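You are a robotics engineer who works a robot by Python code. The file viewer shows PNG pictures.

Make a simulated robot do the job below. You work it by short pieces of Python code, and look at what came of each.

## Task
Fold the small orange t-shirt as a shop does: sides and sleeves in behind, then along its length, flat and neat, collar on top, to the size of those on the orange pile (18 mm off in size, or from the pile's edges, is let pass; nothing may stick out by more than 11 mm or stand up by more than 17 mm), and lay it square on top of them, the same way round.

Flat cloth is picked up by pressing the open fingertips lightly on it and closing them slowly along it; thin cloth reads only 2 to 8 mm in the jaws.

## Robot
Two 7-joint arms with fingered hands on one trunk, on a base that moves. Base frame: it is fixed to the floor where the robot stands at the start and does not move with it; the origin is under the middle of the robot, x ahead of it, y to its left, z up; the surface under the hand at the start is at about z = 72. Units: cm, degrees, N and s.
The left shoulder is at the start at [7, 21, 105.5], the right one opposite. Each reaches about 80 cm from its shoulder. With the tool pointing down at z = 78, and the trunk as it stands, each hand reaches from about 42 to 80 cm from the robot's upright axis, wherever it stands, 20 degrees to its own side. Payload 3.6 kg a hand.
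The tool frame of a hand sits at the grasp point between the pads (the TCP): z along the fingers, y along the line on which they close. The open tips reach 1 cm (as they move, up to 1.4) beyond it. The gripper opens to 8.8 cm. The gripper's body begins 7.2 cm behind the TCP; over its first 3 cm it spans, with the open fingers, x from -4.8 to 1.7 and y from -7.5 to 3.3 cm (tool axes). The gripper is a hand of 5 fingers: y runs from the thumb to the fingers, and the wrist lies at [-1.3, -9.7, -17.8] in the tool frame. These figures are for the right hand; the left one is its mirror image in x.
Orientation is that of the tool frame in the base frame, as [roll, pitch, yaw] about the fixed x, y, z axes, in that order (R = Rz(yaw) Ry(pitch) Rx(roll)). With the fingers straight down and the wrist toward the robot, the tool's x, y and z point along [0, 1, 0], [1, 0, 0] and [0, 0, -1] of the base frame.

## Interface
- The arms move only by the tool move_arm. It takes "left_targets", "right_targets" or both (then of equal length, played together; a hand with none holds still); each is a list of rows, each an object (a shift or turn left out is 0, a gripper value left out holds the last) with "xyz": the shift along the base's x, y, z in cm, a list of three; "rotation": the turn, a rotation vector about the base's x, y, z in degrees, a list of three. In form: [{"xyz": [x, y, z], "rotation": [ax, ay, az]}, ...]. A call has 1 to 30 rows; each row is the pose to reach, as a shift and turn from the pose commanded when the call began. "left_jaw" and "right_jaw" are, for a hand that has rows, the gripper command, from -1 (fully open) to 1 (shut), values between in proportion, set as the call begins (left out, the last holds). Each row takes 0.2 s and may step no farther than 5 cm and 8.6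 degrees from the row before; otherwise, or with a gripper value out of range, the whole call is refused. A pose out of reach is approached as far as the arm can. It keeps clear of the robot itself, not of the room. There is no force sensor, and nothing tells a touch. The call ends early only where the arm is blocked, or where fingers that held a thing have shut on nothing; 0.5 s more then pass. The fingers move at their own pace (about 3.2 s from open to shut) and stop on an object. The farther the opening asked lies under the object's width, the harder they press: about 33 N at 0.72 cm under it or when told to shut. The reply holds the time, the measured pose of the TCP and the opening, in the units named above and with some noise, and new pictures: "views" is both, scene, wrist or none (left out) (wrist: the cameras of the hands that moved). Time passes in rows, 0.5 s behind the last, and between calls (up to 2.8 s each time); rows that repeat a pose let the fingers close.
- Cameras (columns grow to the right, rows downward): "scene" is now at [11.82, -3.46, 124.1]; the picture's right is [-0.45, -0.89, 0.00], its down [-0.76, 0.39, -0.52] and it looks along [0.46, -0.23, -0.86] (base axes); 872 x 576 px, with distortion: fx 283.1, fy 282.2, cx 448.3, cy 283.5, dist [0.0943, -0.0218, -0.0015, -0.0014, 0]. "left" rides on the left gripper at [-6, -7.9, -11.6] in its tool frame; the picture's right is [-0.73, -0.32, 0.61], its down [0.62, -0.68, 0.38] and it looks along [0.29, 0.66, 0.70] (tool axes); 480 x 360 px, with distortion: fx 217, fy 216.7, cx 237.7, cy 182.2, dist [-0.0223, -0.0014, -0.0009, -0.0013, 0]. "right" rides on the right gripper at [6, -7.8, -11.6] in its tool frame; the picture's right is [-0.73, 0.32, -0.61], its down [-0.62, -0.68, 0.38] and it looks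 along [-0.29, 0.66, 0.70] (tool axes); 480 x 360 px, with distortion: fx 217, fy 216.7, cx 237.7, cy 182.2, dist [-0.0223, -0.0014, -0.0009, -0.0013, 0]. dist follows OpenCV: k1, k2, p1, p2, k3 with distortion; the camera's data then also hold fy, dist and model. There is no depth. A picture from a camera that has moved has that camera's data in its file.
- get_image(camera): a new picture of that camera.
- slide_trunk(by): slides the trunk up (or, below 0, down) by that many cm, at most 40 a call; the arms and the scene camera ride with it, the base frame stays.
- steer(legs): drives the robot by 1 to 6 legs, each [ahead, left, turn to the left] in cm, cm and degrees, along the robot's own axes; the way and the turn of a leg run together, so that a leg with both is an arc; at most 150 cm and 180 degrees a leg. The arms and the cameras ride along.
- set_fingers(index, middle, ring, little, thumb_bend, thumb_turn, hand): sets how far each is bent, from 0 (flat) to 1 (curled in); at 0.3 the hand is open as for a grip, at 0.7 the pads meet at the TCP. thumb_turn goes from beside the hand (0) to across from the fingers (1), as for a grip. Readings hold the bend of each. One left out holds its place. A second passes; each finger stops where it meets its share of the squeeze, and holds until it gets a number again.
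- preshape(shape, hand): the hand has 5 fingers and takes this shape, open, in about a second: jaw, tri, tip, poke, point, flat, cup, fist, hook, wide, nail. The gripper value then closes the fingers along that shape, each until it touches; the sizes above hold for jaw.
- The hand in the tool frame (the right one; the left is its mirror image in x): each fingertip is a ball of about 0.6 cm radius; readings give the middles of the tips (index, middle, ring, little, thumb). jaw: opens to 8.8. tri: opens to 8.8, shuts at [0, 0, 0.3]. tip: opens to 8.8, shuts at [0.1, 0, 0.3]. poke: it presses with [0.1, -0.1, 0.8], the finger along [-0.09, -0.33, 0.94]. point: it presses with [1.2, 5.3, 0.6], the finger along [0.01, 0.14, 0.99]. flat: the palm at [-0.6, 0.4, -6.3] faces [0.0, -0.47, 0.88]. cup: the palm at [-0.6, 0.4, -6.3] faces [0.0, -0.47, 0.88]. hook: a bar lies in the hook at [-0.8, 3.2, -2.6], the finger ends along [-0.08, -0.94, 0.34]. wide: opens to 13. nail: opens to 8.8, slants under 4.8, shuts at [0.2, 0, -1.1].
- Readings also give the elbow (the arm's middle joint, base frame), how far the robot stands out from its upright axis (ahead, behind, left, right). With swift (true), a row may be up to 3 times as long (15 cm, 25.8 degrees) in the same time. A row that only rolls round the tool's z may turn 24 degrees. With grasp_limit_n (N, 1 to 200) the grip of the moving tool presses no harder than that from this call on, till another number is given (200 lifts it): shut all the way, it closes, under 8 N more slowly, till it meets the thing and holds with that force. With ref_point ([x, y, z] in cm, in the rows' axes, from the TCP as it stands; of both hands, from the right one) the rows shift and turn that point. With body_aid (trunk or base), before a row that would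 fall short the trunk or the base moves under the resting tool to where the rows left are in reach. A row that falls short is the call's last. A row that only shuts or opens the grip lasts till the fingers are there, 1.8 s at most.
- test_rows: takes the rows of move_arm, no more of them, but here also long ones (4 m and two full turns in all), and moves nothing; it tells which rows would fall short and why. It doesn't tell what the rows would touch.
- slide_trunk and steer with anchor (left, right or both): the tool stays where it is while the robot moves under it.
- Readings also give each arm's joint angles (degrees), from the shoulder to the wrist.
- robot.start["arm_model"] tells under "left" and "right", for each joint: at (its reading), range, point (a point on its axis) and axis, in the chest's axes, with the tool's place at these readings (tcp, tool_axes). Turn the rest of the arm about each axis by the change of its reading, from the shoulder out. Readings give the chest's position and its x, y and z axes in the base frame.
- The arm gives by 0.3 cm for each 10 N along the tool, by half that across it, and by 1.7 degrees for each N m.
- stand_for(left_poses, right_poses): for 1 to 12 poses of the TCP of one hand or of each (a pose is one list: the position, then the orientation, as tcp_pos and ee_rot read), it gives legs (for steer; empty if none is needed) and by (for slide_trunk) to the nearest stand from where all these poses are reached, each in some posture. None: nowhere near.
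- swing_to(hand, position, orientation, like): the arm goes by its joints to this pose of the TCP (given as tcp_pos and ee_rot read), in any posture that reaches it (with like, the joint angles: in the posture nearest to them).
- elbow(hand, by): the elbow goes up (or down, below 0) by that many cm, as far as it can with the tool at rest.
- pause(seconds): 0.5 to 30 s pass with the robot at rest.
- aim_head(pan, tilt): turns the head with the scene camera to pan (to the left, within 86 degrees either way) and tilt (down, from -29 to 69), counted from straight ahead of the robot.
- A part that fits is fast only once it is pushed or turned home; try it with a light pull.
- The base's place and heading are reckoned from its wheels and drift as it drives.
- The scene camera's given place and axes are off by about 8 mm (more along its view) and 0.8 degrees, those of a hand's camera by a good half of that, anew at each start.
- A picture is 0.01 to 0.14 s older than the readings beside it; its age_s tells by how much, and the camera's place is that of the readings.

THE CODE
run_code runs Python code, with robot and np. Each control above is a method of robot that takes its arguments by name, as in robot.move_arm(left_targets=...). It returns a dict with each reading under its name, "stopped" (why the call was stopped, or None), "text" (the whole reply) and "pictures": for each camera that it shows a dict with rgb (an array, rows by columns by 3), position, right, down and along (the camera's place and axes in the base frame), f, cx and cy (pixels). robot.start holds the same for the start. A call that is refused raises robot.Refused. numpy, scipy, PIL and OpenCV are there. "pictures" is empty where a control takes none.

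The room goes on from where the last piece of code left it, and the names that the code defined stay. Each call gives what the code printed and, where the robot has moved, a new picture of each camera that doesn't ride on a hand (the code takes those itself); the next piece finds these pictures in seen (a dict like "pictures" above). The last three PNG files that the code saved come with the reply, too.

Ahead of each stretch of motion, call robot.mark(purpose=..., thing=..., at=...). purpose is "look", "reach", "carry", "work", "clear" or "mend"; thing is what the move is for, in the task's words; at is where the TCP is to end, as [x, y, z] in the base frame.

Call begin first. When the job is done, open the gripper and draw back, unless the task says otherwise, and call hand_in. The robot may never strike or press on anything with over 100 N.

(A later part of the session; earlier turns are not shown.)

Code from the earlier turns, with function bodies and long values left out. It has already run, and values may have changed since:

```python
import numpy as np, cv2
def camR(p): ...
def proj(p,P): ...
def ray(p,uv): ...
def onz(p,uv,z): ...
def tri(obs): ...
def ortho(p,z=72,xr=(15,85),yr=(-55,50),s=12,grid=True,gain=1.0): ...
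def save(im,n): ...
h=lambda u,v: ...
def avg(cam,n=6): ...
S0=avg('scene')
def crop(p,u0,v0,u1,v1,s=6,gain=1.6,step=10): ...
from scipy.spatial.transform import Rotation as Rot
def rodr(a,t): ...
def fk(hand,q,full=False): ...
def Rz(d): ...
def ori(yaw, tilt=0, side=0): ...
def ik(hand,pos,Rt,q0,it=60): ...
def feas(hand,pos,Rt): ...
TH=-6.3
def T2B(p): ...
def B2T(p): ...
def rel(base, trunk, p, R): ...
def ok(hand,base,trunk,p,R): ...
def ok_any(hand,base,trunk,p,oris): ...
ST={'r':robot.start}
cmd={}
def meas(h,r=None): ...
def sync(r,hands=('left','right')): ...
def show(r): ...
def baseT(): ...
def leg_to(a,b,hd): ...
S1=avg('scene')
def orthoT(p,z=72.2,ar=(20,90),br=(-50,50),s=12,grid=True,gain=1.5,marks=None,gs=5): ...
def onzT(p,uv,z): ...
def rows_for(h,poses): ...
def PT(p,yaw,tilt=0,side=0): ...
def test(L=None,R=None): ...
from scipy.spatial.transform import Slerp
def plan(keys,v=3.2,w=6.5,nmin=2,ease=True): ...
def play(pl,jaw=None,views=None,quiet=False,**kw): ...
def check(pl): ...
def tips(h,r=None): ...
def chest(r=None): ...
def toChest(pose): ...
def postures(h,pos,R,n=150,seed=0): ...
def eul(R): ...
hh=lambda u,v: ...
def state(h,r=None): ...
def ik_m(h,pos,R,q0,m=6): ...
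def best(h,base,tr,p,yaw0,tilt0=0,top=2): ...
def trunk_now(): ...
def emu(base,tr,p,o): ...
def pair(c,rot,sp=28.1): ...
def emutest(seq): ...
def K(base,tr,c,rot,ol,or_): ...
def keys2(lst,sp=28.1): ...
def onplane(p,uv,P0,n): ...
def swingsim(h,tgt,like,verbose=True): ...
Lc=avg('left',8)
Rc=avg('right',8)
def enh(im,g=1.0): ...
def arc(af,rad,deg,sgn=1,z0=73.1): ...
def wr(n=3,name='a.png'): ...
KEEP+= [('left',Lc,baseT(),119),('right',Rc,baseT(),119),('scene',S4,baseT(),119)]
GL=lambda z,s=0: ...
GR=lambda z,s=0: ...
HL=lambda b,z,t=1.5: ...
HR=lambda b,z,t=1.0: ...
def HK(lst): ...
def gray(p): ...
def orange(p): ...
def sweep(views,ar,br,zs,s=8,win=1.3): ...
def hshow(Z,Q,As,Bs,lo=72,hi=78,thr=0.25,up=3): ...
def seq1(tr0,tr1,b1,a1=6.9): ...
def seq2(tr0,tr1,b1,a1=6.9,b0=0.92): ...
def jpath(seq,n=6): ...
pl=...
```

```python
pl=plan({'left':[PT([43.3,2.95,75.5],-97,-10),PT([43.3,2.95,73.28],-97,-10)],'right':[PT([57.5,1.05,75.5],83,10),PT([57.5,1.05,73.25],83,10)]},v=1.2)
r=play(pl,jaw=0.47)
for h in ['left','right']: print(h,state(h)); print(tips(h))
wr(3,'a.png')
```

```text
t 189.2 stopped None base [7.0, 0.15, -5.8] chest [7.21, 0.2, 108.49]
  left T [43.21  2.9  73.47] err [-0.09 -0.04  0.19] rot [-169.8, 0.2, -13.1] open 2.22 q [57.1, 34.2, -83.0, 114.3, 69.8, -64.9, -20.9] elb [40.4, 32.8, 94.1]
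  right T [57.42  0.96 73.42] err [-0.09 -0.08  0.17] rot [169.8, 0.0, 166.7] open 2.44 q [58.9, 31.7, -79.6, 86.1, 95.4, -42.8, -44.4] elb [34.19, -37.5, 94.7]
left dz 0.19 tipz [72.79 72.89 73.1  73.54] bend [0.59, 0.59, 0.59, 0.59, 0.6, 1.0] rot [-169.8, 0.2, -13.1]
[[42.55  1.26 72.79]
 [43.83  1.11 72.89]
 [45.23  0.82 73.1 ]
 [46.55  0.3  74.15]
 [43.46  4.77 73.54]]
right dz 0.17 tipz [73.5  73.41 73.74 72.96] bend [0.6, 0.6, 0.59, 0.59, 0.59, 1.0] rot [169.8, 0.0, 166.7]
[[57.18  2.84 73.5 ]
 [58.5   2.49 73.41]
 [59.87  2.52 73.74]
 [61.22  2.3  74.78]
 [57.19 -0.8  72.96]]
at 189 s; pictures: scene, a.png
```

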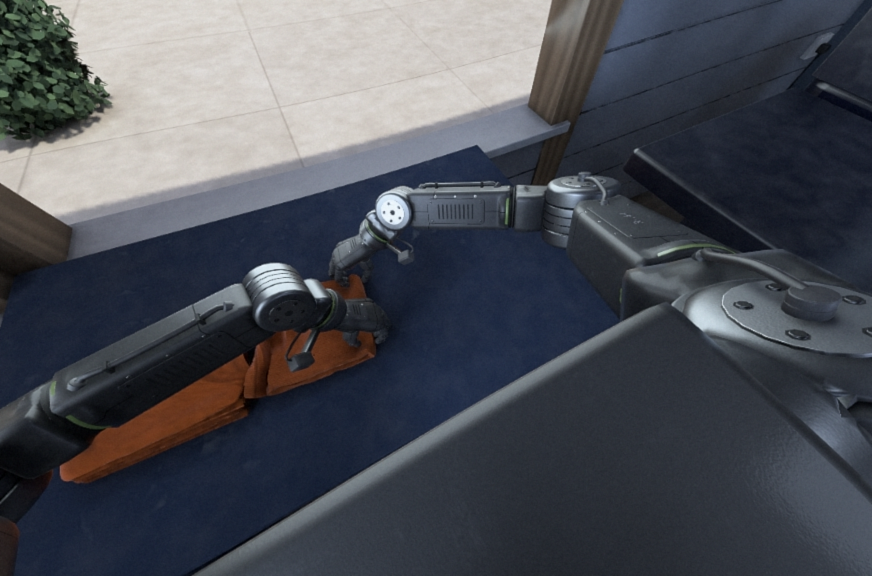

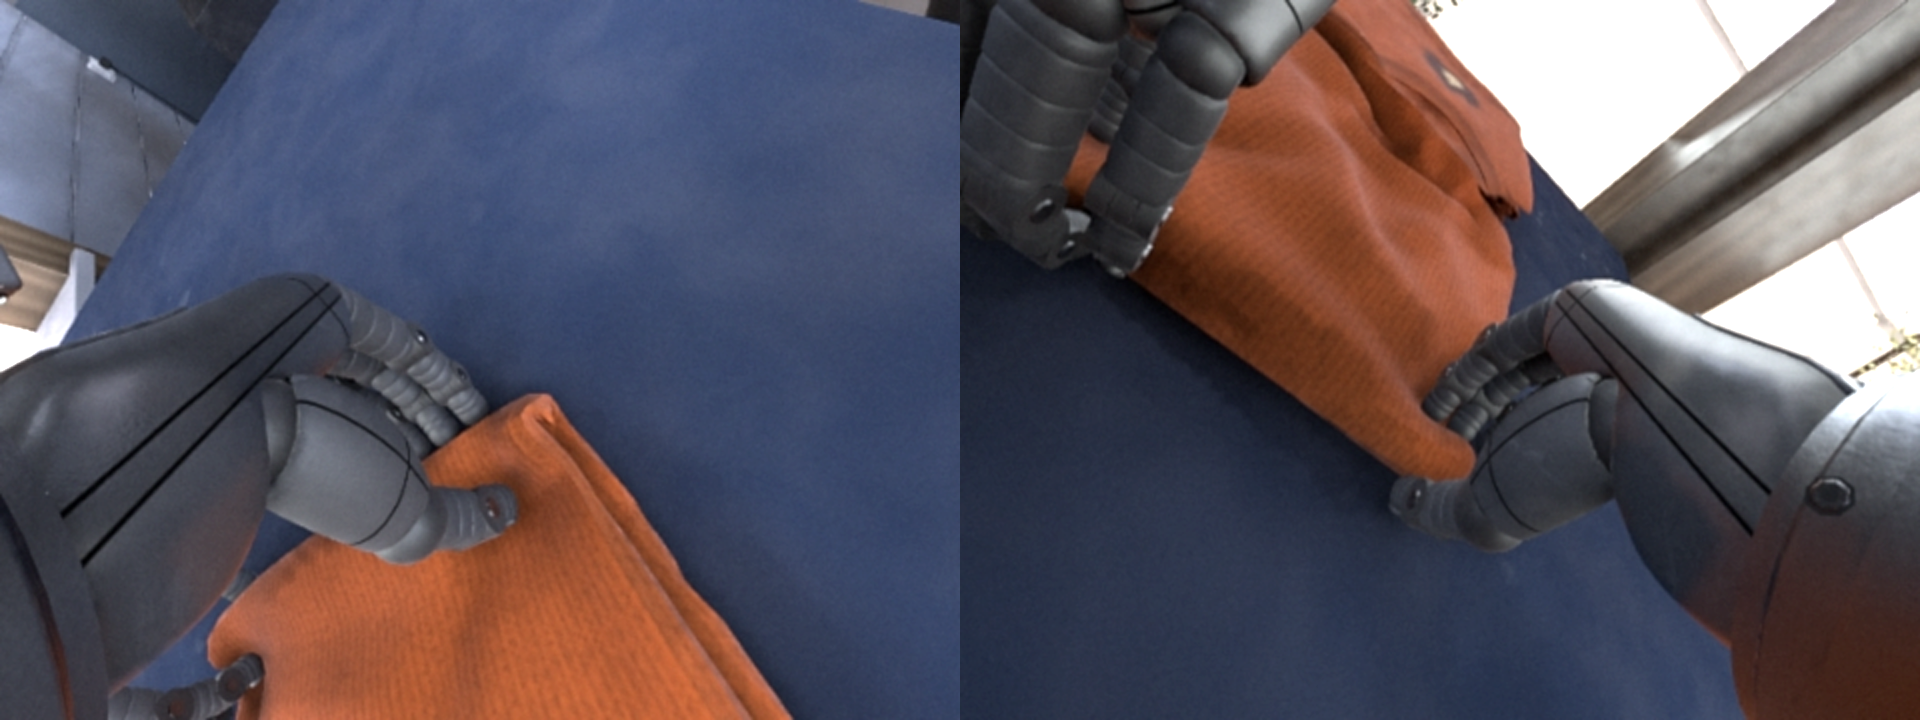

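```python
n=8
pl={'left':[PT([43.3,2.95+0.3*min(1,(i+1)/5),73.28],-97,-10-8*min(1,(i+1)/6)) for i in range(n)],
    'right':[PT([57.5,1.05+0.3*min(1,(i+1)/5),73.25],83,10+8*min(1,(i+1)/6)) for i in range(n)]}
r=play(pl,jaw=1,grasp_limit_n=10)
for h in ['left','right']: print(h,state(h)); print(tips(h))
wr(3,'a.png')
```

```text
t 191.3 stopped None base [7.0, 0.15, -5.8] chest [7.21, 0.16, 108.45]
  left T [43.25  3.12 73.35] err [-0.07 -0.12  0.07] rot [-162.1, 0.0, -13.3] open 0.0 q [63.1, 30.4, -89.2, 113.4, 68.5, -69.0, -15.0] elb [42.3, 30.8, 95.9]
  right T [57.42  1.18 73.48] err [-0.1  -0.16  0.23] rot [162.0, 0.1, 166.7] open 0.16 q [53.4, 32.8, -74.2, 85.3, 102.8, -40.3, -55.1] elb [32.6, -37.9, 92.8]
left dz 0.07 tipz [73.18 72.99 73.29 73.46] bend [0.71, 0.72, 0.72, 0.72, 0.63, 1.0] rot [-162.1, 0.0, -13.3]
[[42.65  3.31 73.18]
 [44.25  3.09 72.99]
 [45.55  3.   73.29]
 [46.75  2.47 74.36]
 [43.5   4.55 73.46]]
right dz 0.23 tipz [73.33 73.37 73.62 72.95] bend [0.66, 0.67, 0.71, 0.71, 0.7, 1.0] rot [162.0, 0.1, 166.7]
[[56.97  2.15 73.33]
 [58.49  2.1  73.37]
 [59.68  1.03 73.62]
 [60.9   0.72 74.52]
 [57.37  0.51 72.95]]
at 191 s; pictures: scene, a.png
```

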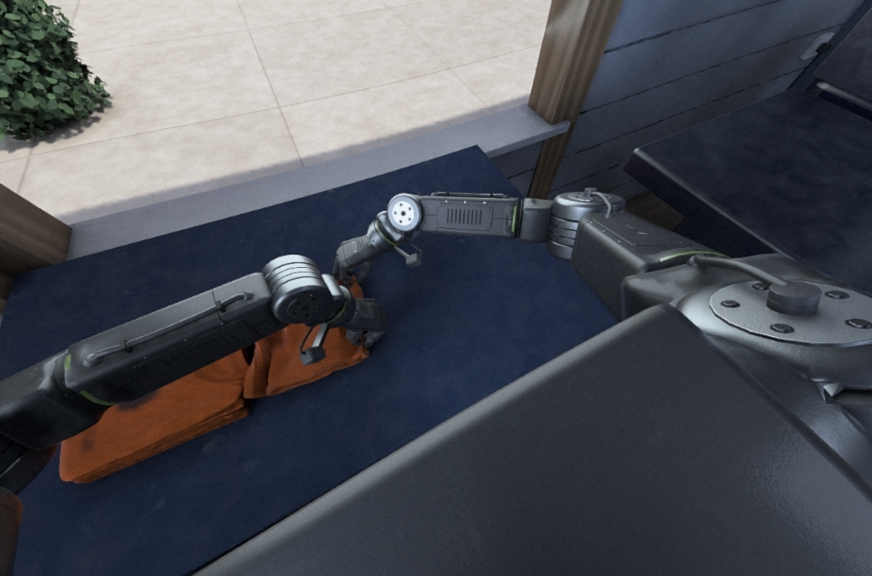

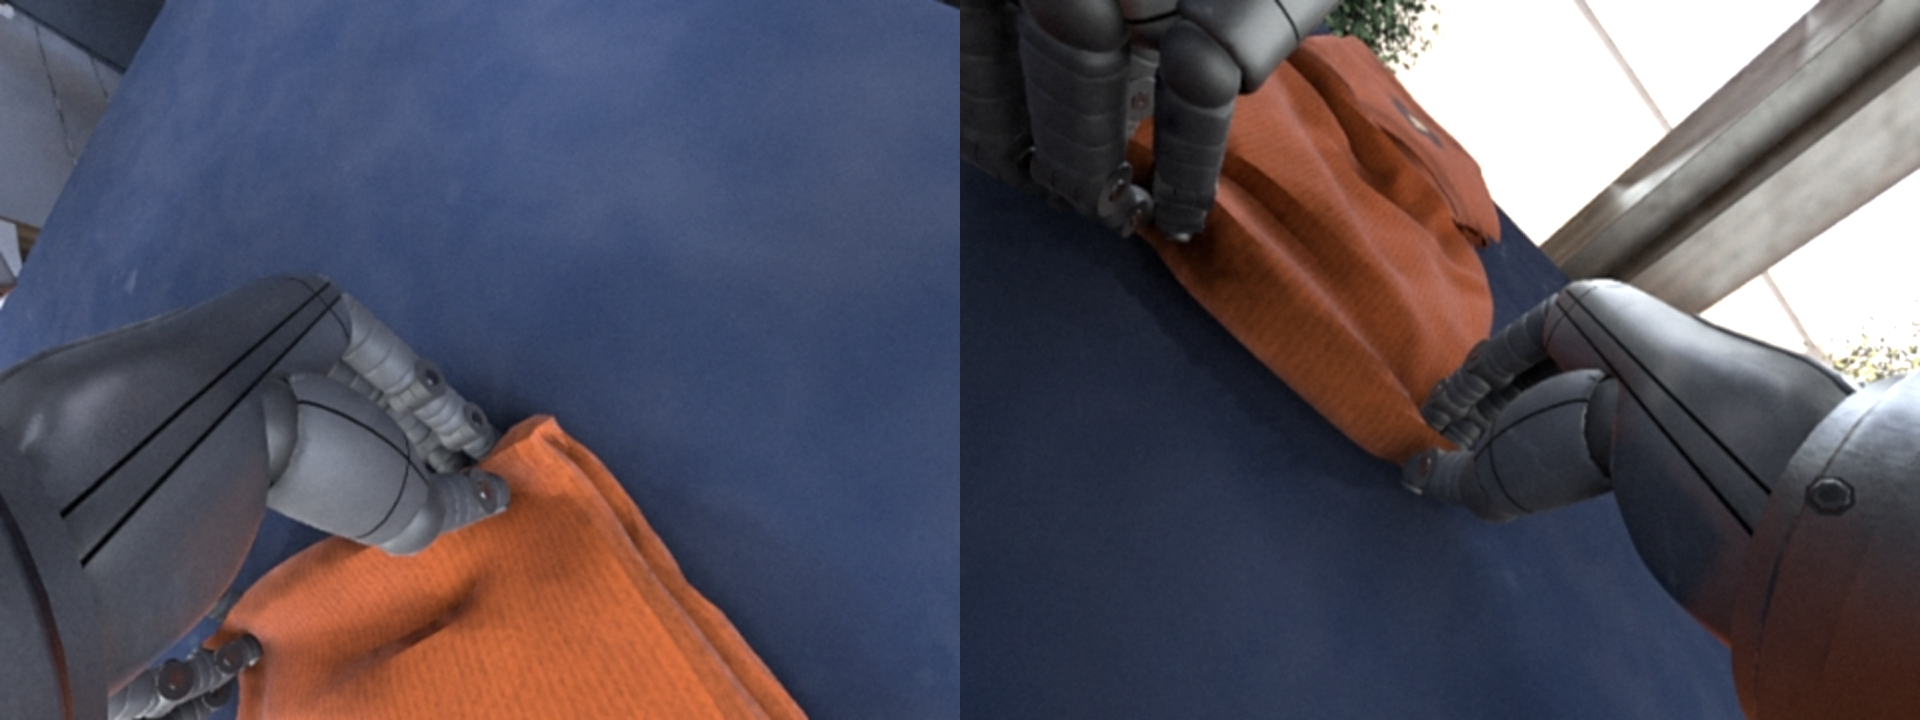

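```python
robot.mark(purpose='mend',thing='small orange t-shirt, drawn clear of the pile',at=T2B([43.8,-9,78]).round(1).tolist())
pl=plan({'left':[PT([43.4,1.5,75.3],-96,-18),PT([43.8,-9,78],-90,-20)],'right':[PT([57.6,0,75.3],84,18),PT([58.2,-9,78],90,20)]},v=1.8)
if check(pl):
    r=play(pl)
    wr(3,'a.png'); S10=avg('scene',3)
    save(orthoT(S10,z=74,ar=(33,70),br=(-15,35),s=20,gain=1.8),'b.png')
```

```text
10 rows: ['every row is in reach']
t 194.6 stopped None base [7.0, 0.15, -5.8] chest [7.34, 0.1, 108.43]
  left T [43.74 -9.05 77.91] err [-0.07 -0.04 -0.09] rot [-160.2, 0.3, -6.5] open 0.0 q [76.7, 7.2, -95.4, 99.7, 74.9, -68.1, 3.5] elb [46.0, 18.3, 101.1]
  right T [58.15 -8.99 77.98] err [-0.05  0.01 -0.02] rot [159.8, -0.3, 173.8] open 0.09 q [52.9, 43.3, -64.3, 83.9, 117.7, -58.1, -72.4] elb [29.7, -42.5, 94.9]
at 195 s; pictures: scene, a.png, b.png
```

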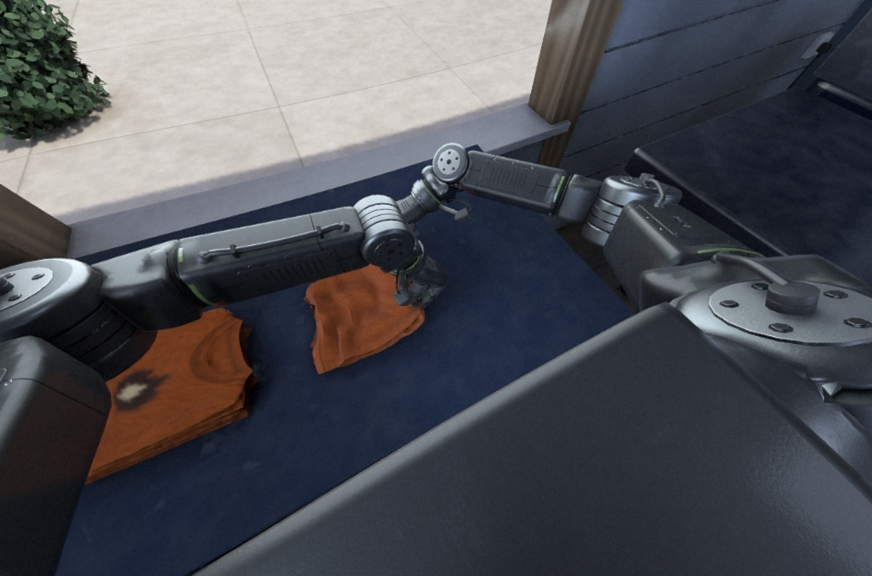

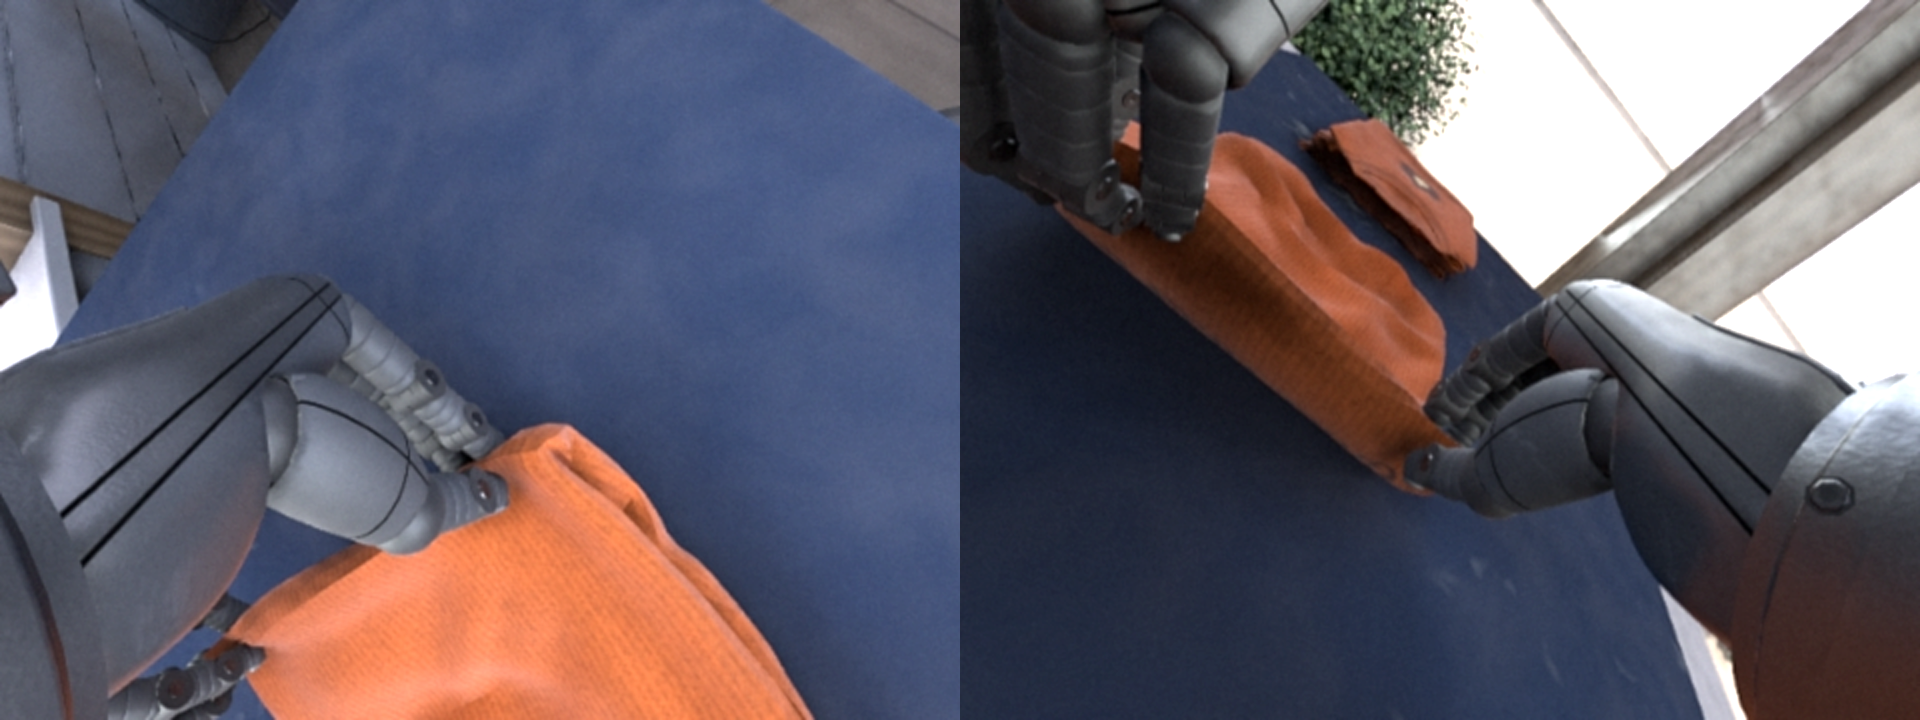

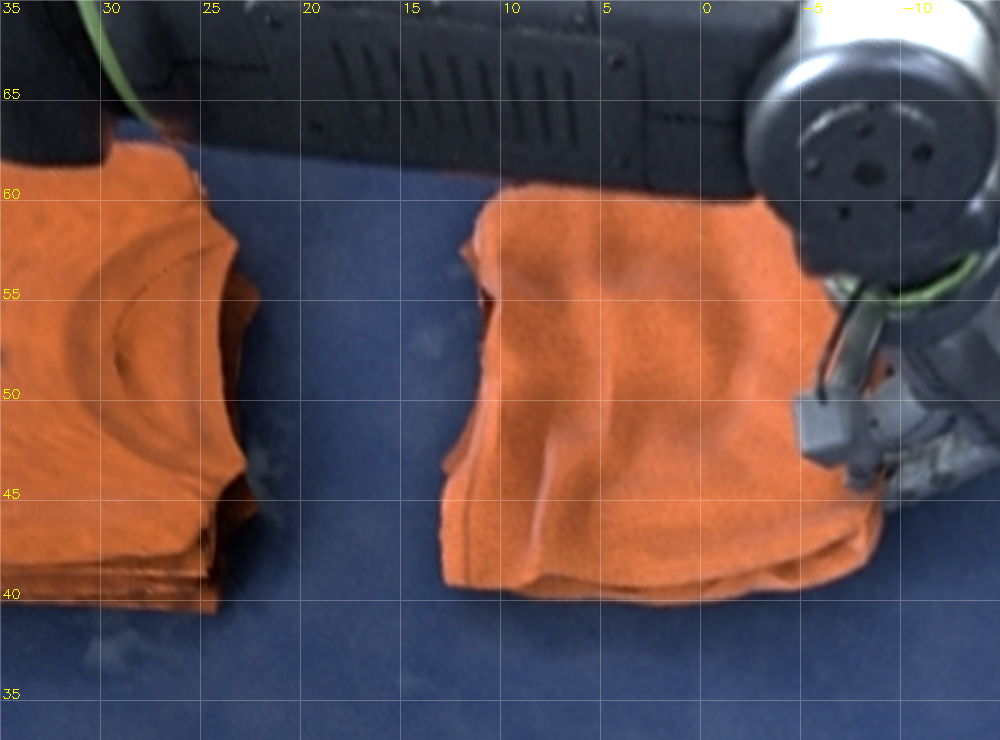

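```python
robot.mark(purpose='carry',thing='folded small orange t-shirt',at=T2B([43.8,-3,102]).round(1).tolist())
pl=plan({'left':[PT([43.8,-9,88],-90,-9),PT([43.8,-3,102],-90,2)],'right':[PT([58.2,-9,88],90,10),PT([58.2,-3,102],90,0)]},v=2.4)
if check(pl):
    r=play(pl)
    wr(3,'a.png'); S11=avg('scene',3)
    save(crop(S11,280,130,520,400,s=4,gain=1.8),'b.png')
```

```text
13 rows: ['every row is in reach']
t 197.7 stopped None base [7.0, 0.15, -5.8] chest [7.37, 0.19, 108.46]
  left T [ 43.8   -3.06 101.89] err [-0.01 -0.06 -0.11] rot [177.7, 0.1, -6.4] open 0.0 q [92.2, 29.7, -71.1, 117.7, 101.6, -67.4, -0.5] elb [45.3, 30.3, 110.5]
  right T [ 58.22  -2.97 101.97] err [ 0.02  0.03 -0.03] rot [179.8, 0.0, 173.8] open 0.03 q [100.4, 34.1, -84.4, 88.2, 119.4, -70.8, -35.9] elb [36.7, -38.8, 113.6]
at 199 s; pictures: scene, a.png, b.png
```

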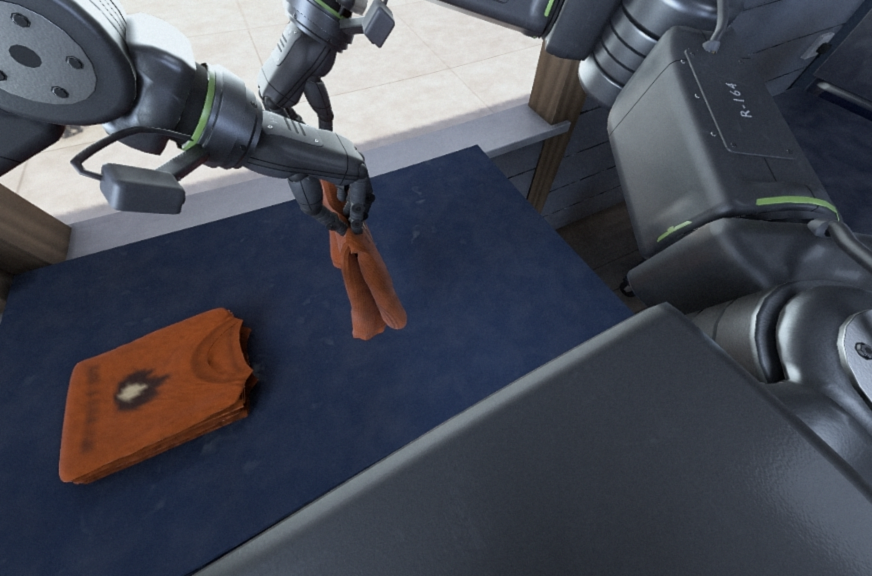

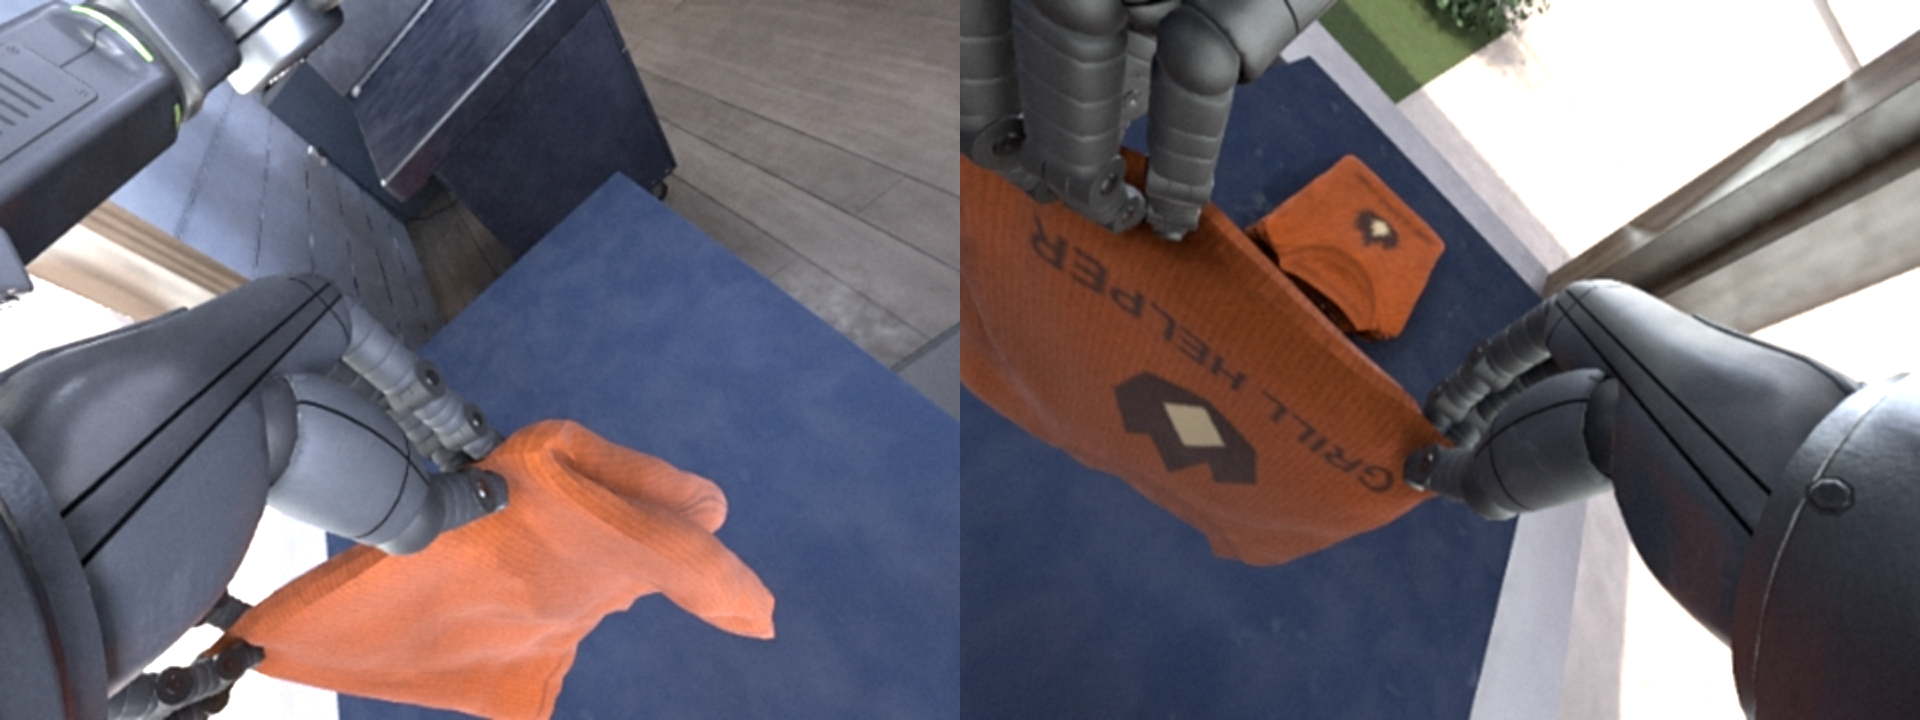

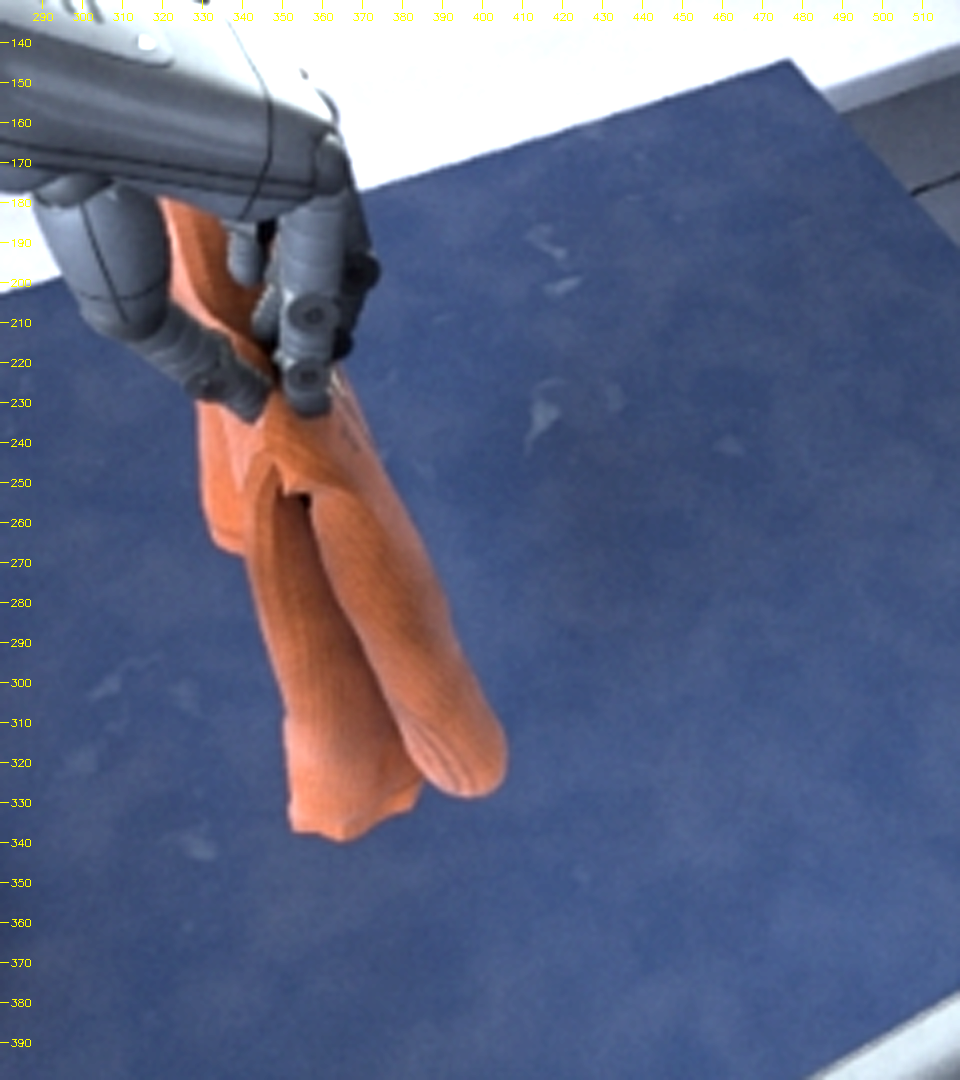

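```python
def vortho(p,b0,ar=(36,66),zr=(72,105),s=24,gain=1.4,slope=0.0,z0=101):
    As=np.arange(ar[0],ar[1],1/s); Zs=np.arange(zr[1],zr[0],-1/s)
    Z,A=np.meshgrid(Zs,As,indexing='ij'); P=np.stack([A,b0+slope*(z0-Z),Z],-1)@Rz(TH).T
    uv=proj(p,P).astype(np.float32)
    im=cv2.remap(p['rgb'],uv[...,0],uv[...,1],cv2.INTER_CUBIC); im=np.clip(im*float(gain),0,255).astype(np.uint8); ov=im.copy()
    for z in range(int(np.ceil(zr[0]/5)*5),int(zr[1])+1,5):
        r=int(round((zr[1]-z)*s)); cv2.line(ov,(0,r),(im.shape[1],r),(255,255,255),1)
    for a in range(int(np.ceil(ar[0]/5)*5),int(ar[1])+1,5):
        c=int(round((a-ar[0])*s)); cv2.line(ov,(c,0),(c,im.shape[0]),(255,255,255),1)
    im=cv2.addWeighted(ov,0.25,im,0.75,0)
    for z in range(int(np.ceil(zr[0]/5)*5),int(zr[1])+1,5): cv2.putText(im,str(z),(2,int((zr[1]-z)*s)-2),0,0.45,(255,255,0),1)
    for a in range(int(np.ceil(ar[0]/5)*5),int(ar[1])+1,5): cv2.putText(im,str(a),(int((a-ar[0])*s)+2,12),0,0.45,(255,255,0),1)
    return im
print(B2T(Rc['position']),B2T(Lc['position']),B2T(S11['position']))
print(tips('left'),tips('right'))
save(np.hstack([vortho(Rc,-4.0,slope=-0.03),vortho(Lc,-1.8,slope=0.03,gain=1.1)]),'a.png')
save(crop(Lc,100,190,400,360,s=5,gain=1.0),'b.png')
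save(crop(Rc,0,60,270,300,s=5,gain=1.6),'c.png')
```

```text
[ 52.32 -10.9  113.63] [ 37.89   5.27 113.24] [ 18.93  -2.26 127.1 ]
[[ 43.18  -3.02 101.7 ]
 [ 44.58  -3.09 101.45]
 [ 46.1   -2.94 101.78]
 [ 47.36  -2.93 102.91]
 [ 43.98  -1.73 101.58]] [[ 57.7   -2.16 101.57]
 [ 59.17  -2.01 101.54]
 [ 60.48  -2.81 102.06]
 [ 61.73  -2.68 102.96]
 [ 58.19  -3.67 101.73]]
at 199 s; pictures: a.png, b.png, c.png
```

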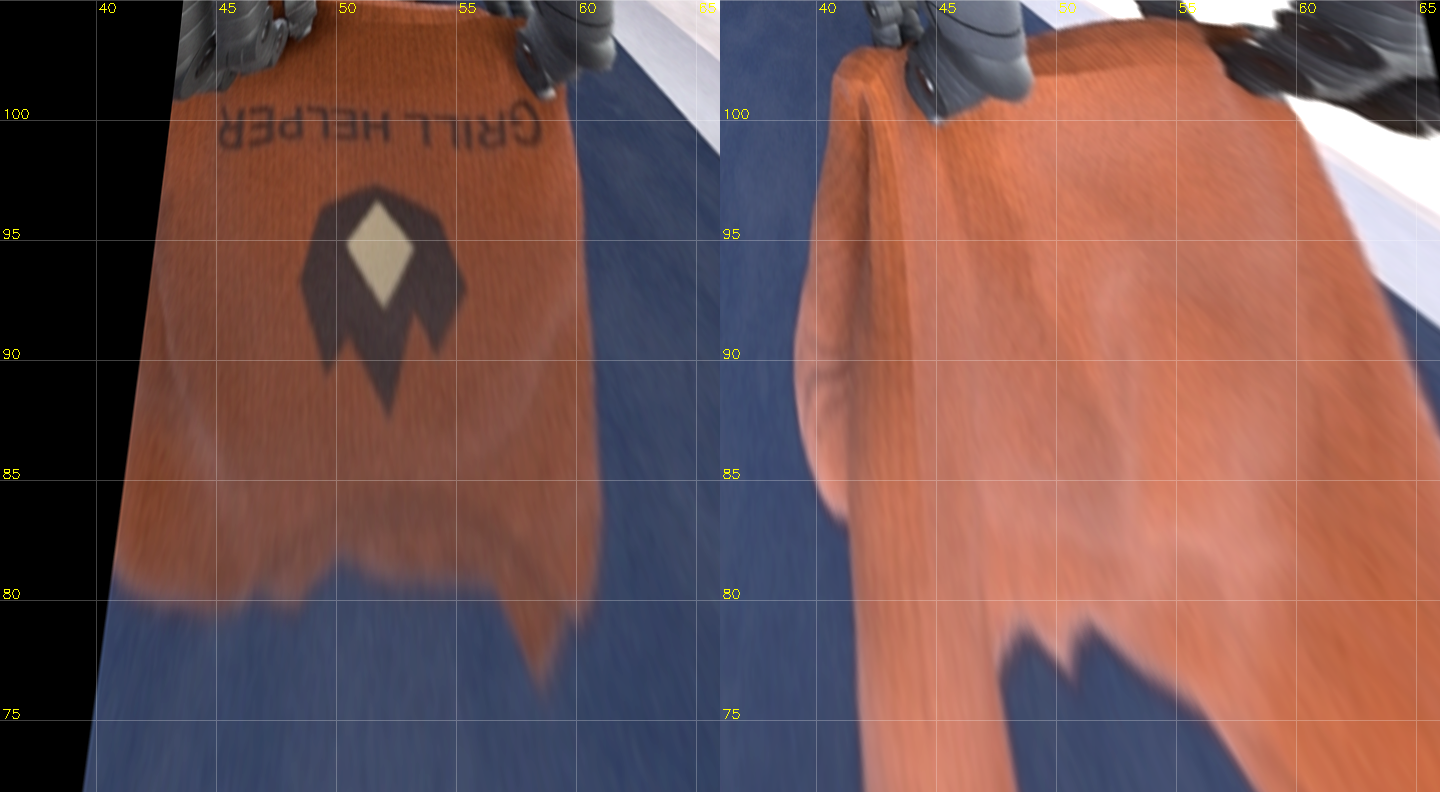

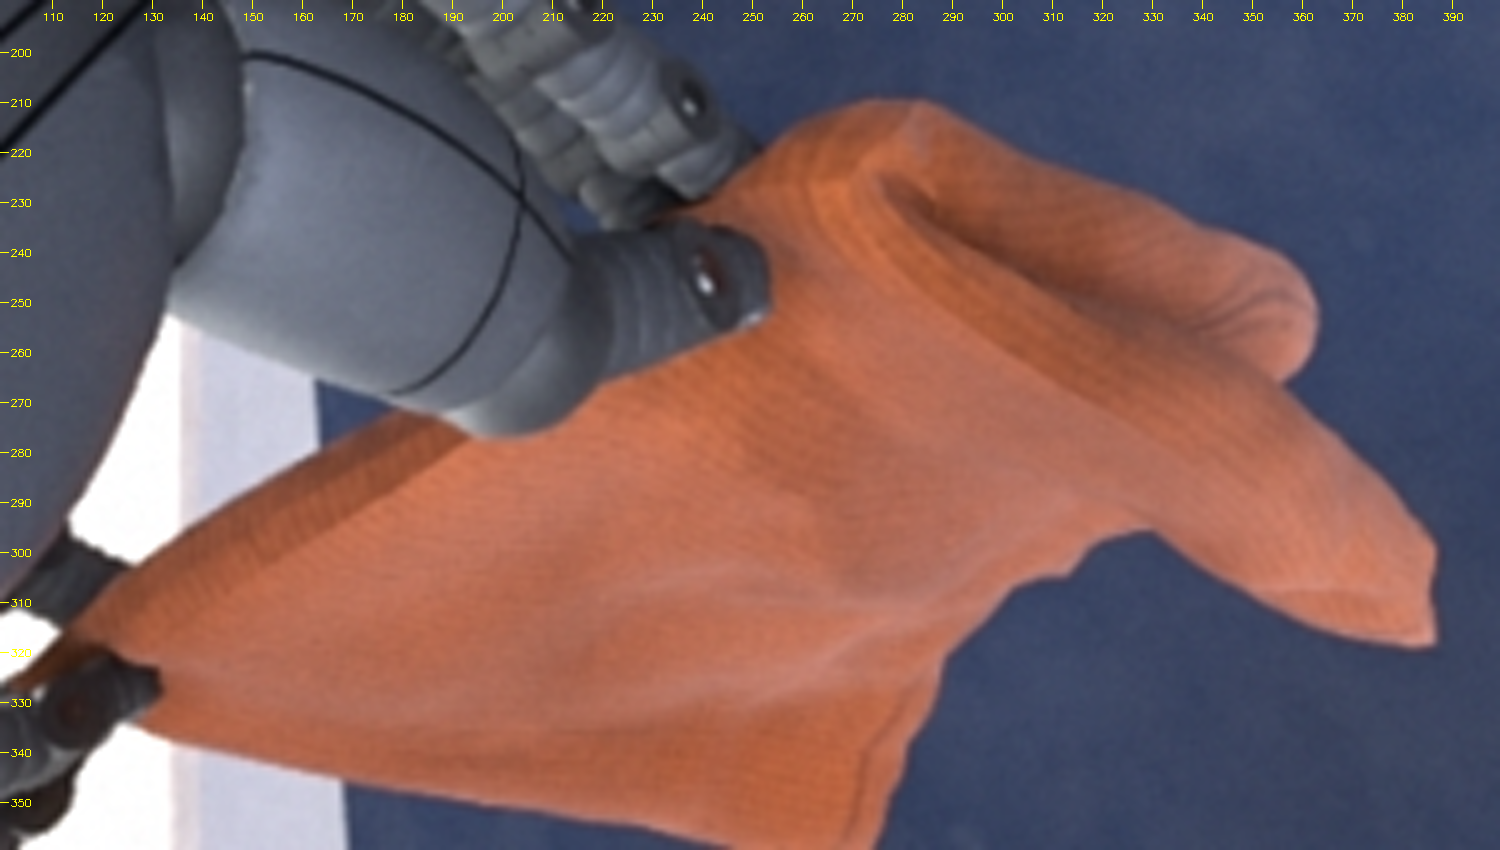

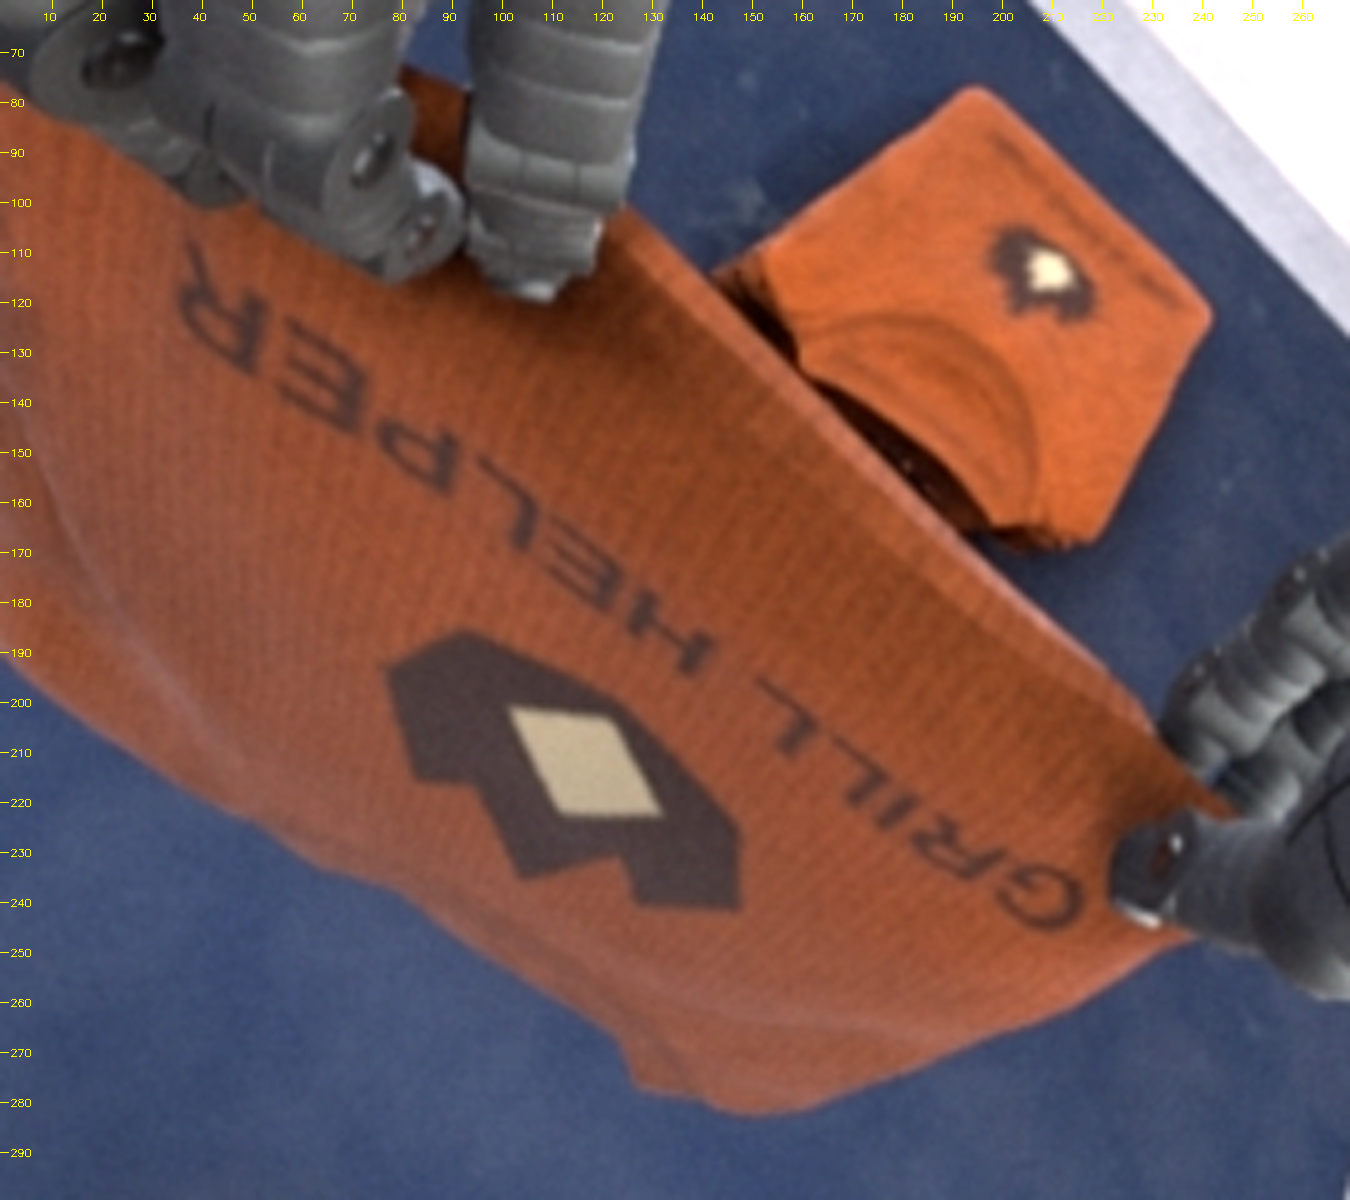

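```python
print(robot.start['text'][:1500])
ims=[]
idx=[i for i,k in enumerate(KEEP) if k[0]=='left']
print(idx)
sel=[0,5,9,13,19,23,42,len(KEEP)-2]
for i in sel:
    im=enh(KEEP[i][1]['rgb']).copy(); cv2.putText(im,'%d %s %.1f'%(i,KEEP[i][0],KEEP[i][3]),(5,15),0,0.5,(255,255,0),1); ims.append(im)
save(np.vstack([np.hstack(ims[:4]),np.hstack(ims[4:])]),'a.png')
ims=[]
for n in ['L0','R0','L1','R1','L2','R2','L5','R5']:
    im=enh(globals()[n]['rgb']).copy(); cv2.putText(im,n,(5,15),0,0.5,(255,255,0),1); ims.append(im)
save(np.vstack([np.hstack(ims[:4]),np.hstack(ims[4:])]),'b.png')
save(np.hstack([enh(S0['rgb']),enh(S1['rgb'])]),'c.png')
```

```text
t: 0.0
left_tcp_pos: [56.84, 0.16, 98.97]
left_ee_rot: [-179.9, -0.1, 90.0]
left_opening: 8.78
left_shape: jaw
left_bend: [0.3, 0.3, 0.3, 0.3, 0.3, 0.97]
left_fingertips: [[-0.5, 4.94, 0.17], [0.85, 5.01, 0.23], [2.28, 5.0, -0.03], [3.65, 4.81, -1.64], [0.05, -5.0, 0.2]]
left_joint angles: [121.1, 16.7, -109.7, 91.6, 83.3, -68.9, 77.1]
left_elbow: [33.3, 27.2, 120.2]
right_tcp_pos: [40.11, -33.5, 98.99]
right_ee_rot: [-179.9, -0.1, 90.0]
right_opening: 8.78
right_shape: jaw
right_bend: [0.3, 0.3, 0.3, 0.3, 0.3, 0.97]
right_fingertips: [[0.52, 4.89, 0.21], [-0.89, 4.99, 0.25], [-2.24, 4.95, 0.03], [-3.61, 4.71, -1.63], [0.02, -5.05, 0.09]]
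right_joint angles: [18.8, 126.4, -11.8, 133.0, 98.1, -43.7, 41.7]
right_elbow: [4.0, -46.1, 123.2]
trunk travel left (down, up): [-59.0, 35.0]
robot x, y, heading: [0.06, -0.0, 0.0]
stands out: [63.0, 27.0, 34.0, 54.0]
chest position: [0.23, -0.12, 105.45]
chest axes: [[1.0, 0.0, -0.0022], [0.0, 1.0, 0.0012], [0.0022, -0.0012, 1.0]]
head pan, tilt: [-26.8, 58.8]
[0, 3, 5, 7, 9, 11, 13, 15, 19, 21, 23, 25, 27, 29, 31, 33, 35, 37, 39, 42, 44, 46, 48, 50, 52]
at 199 s; pictures: a.png, b.png, c.png
```

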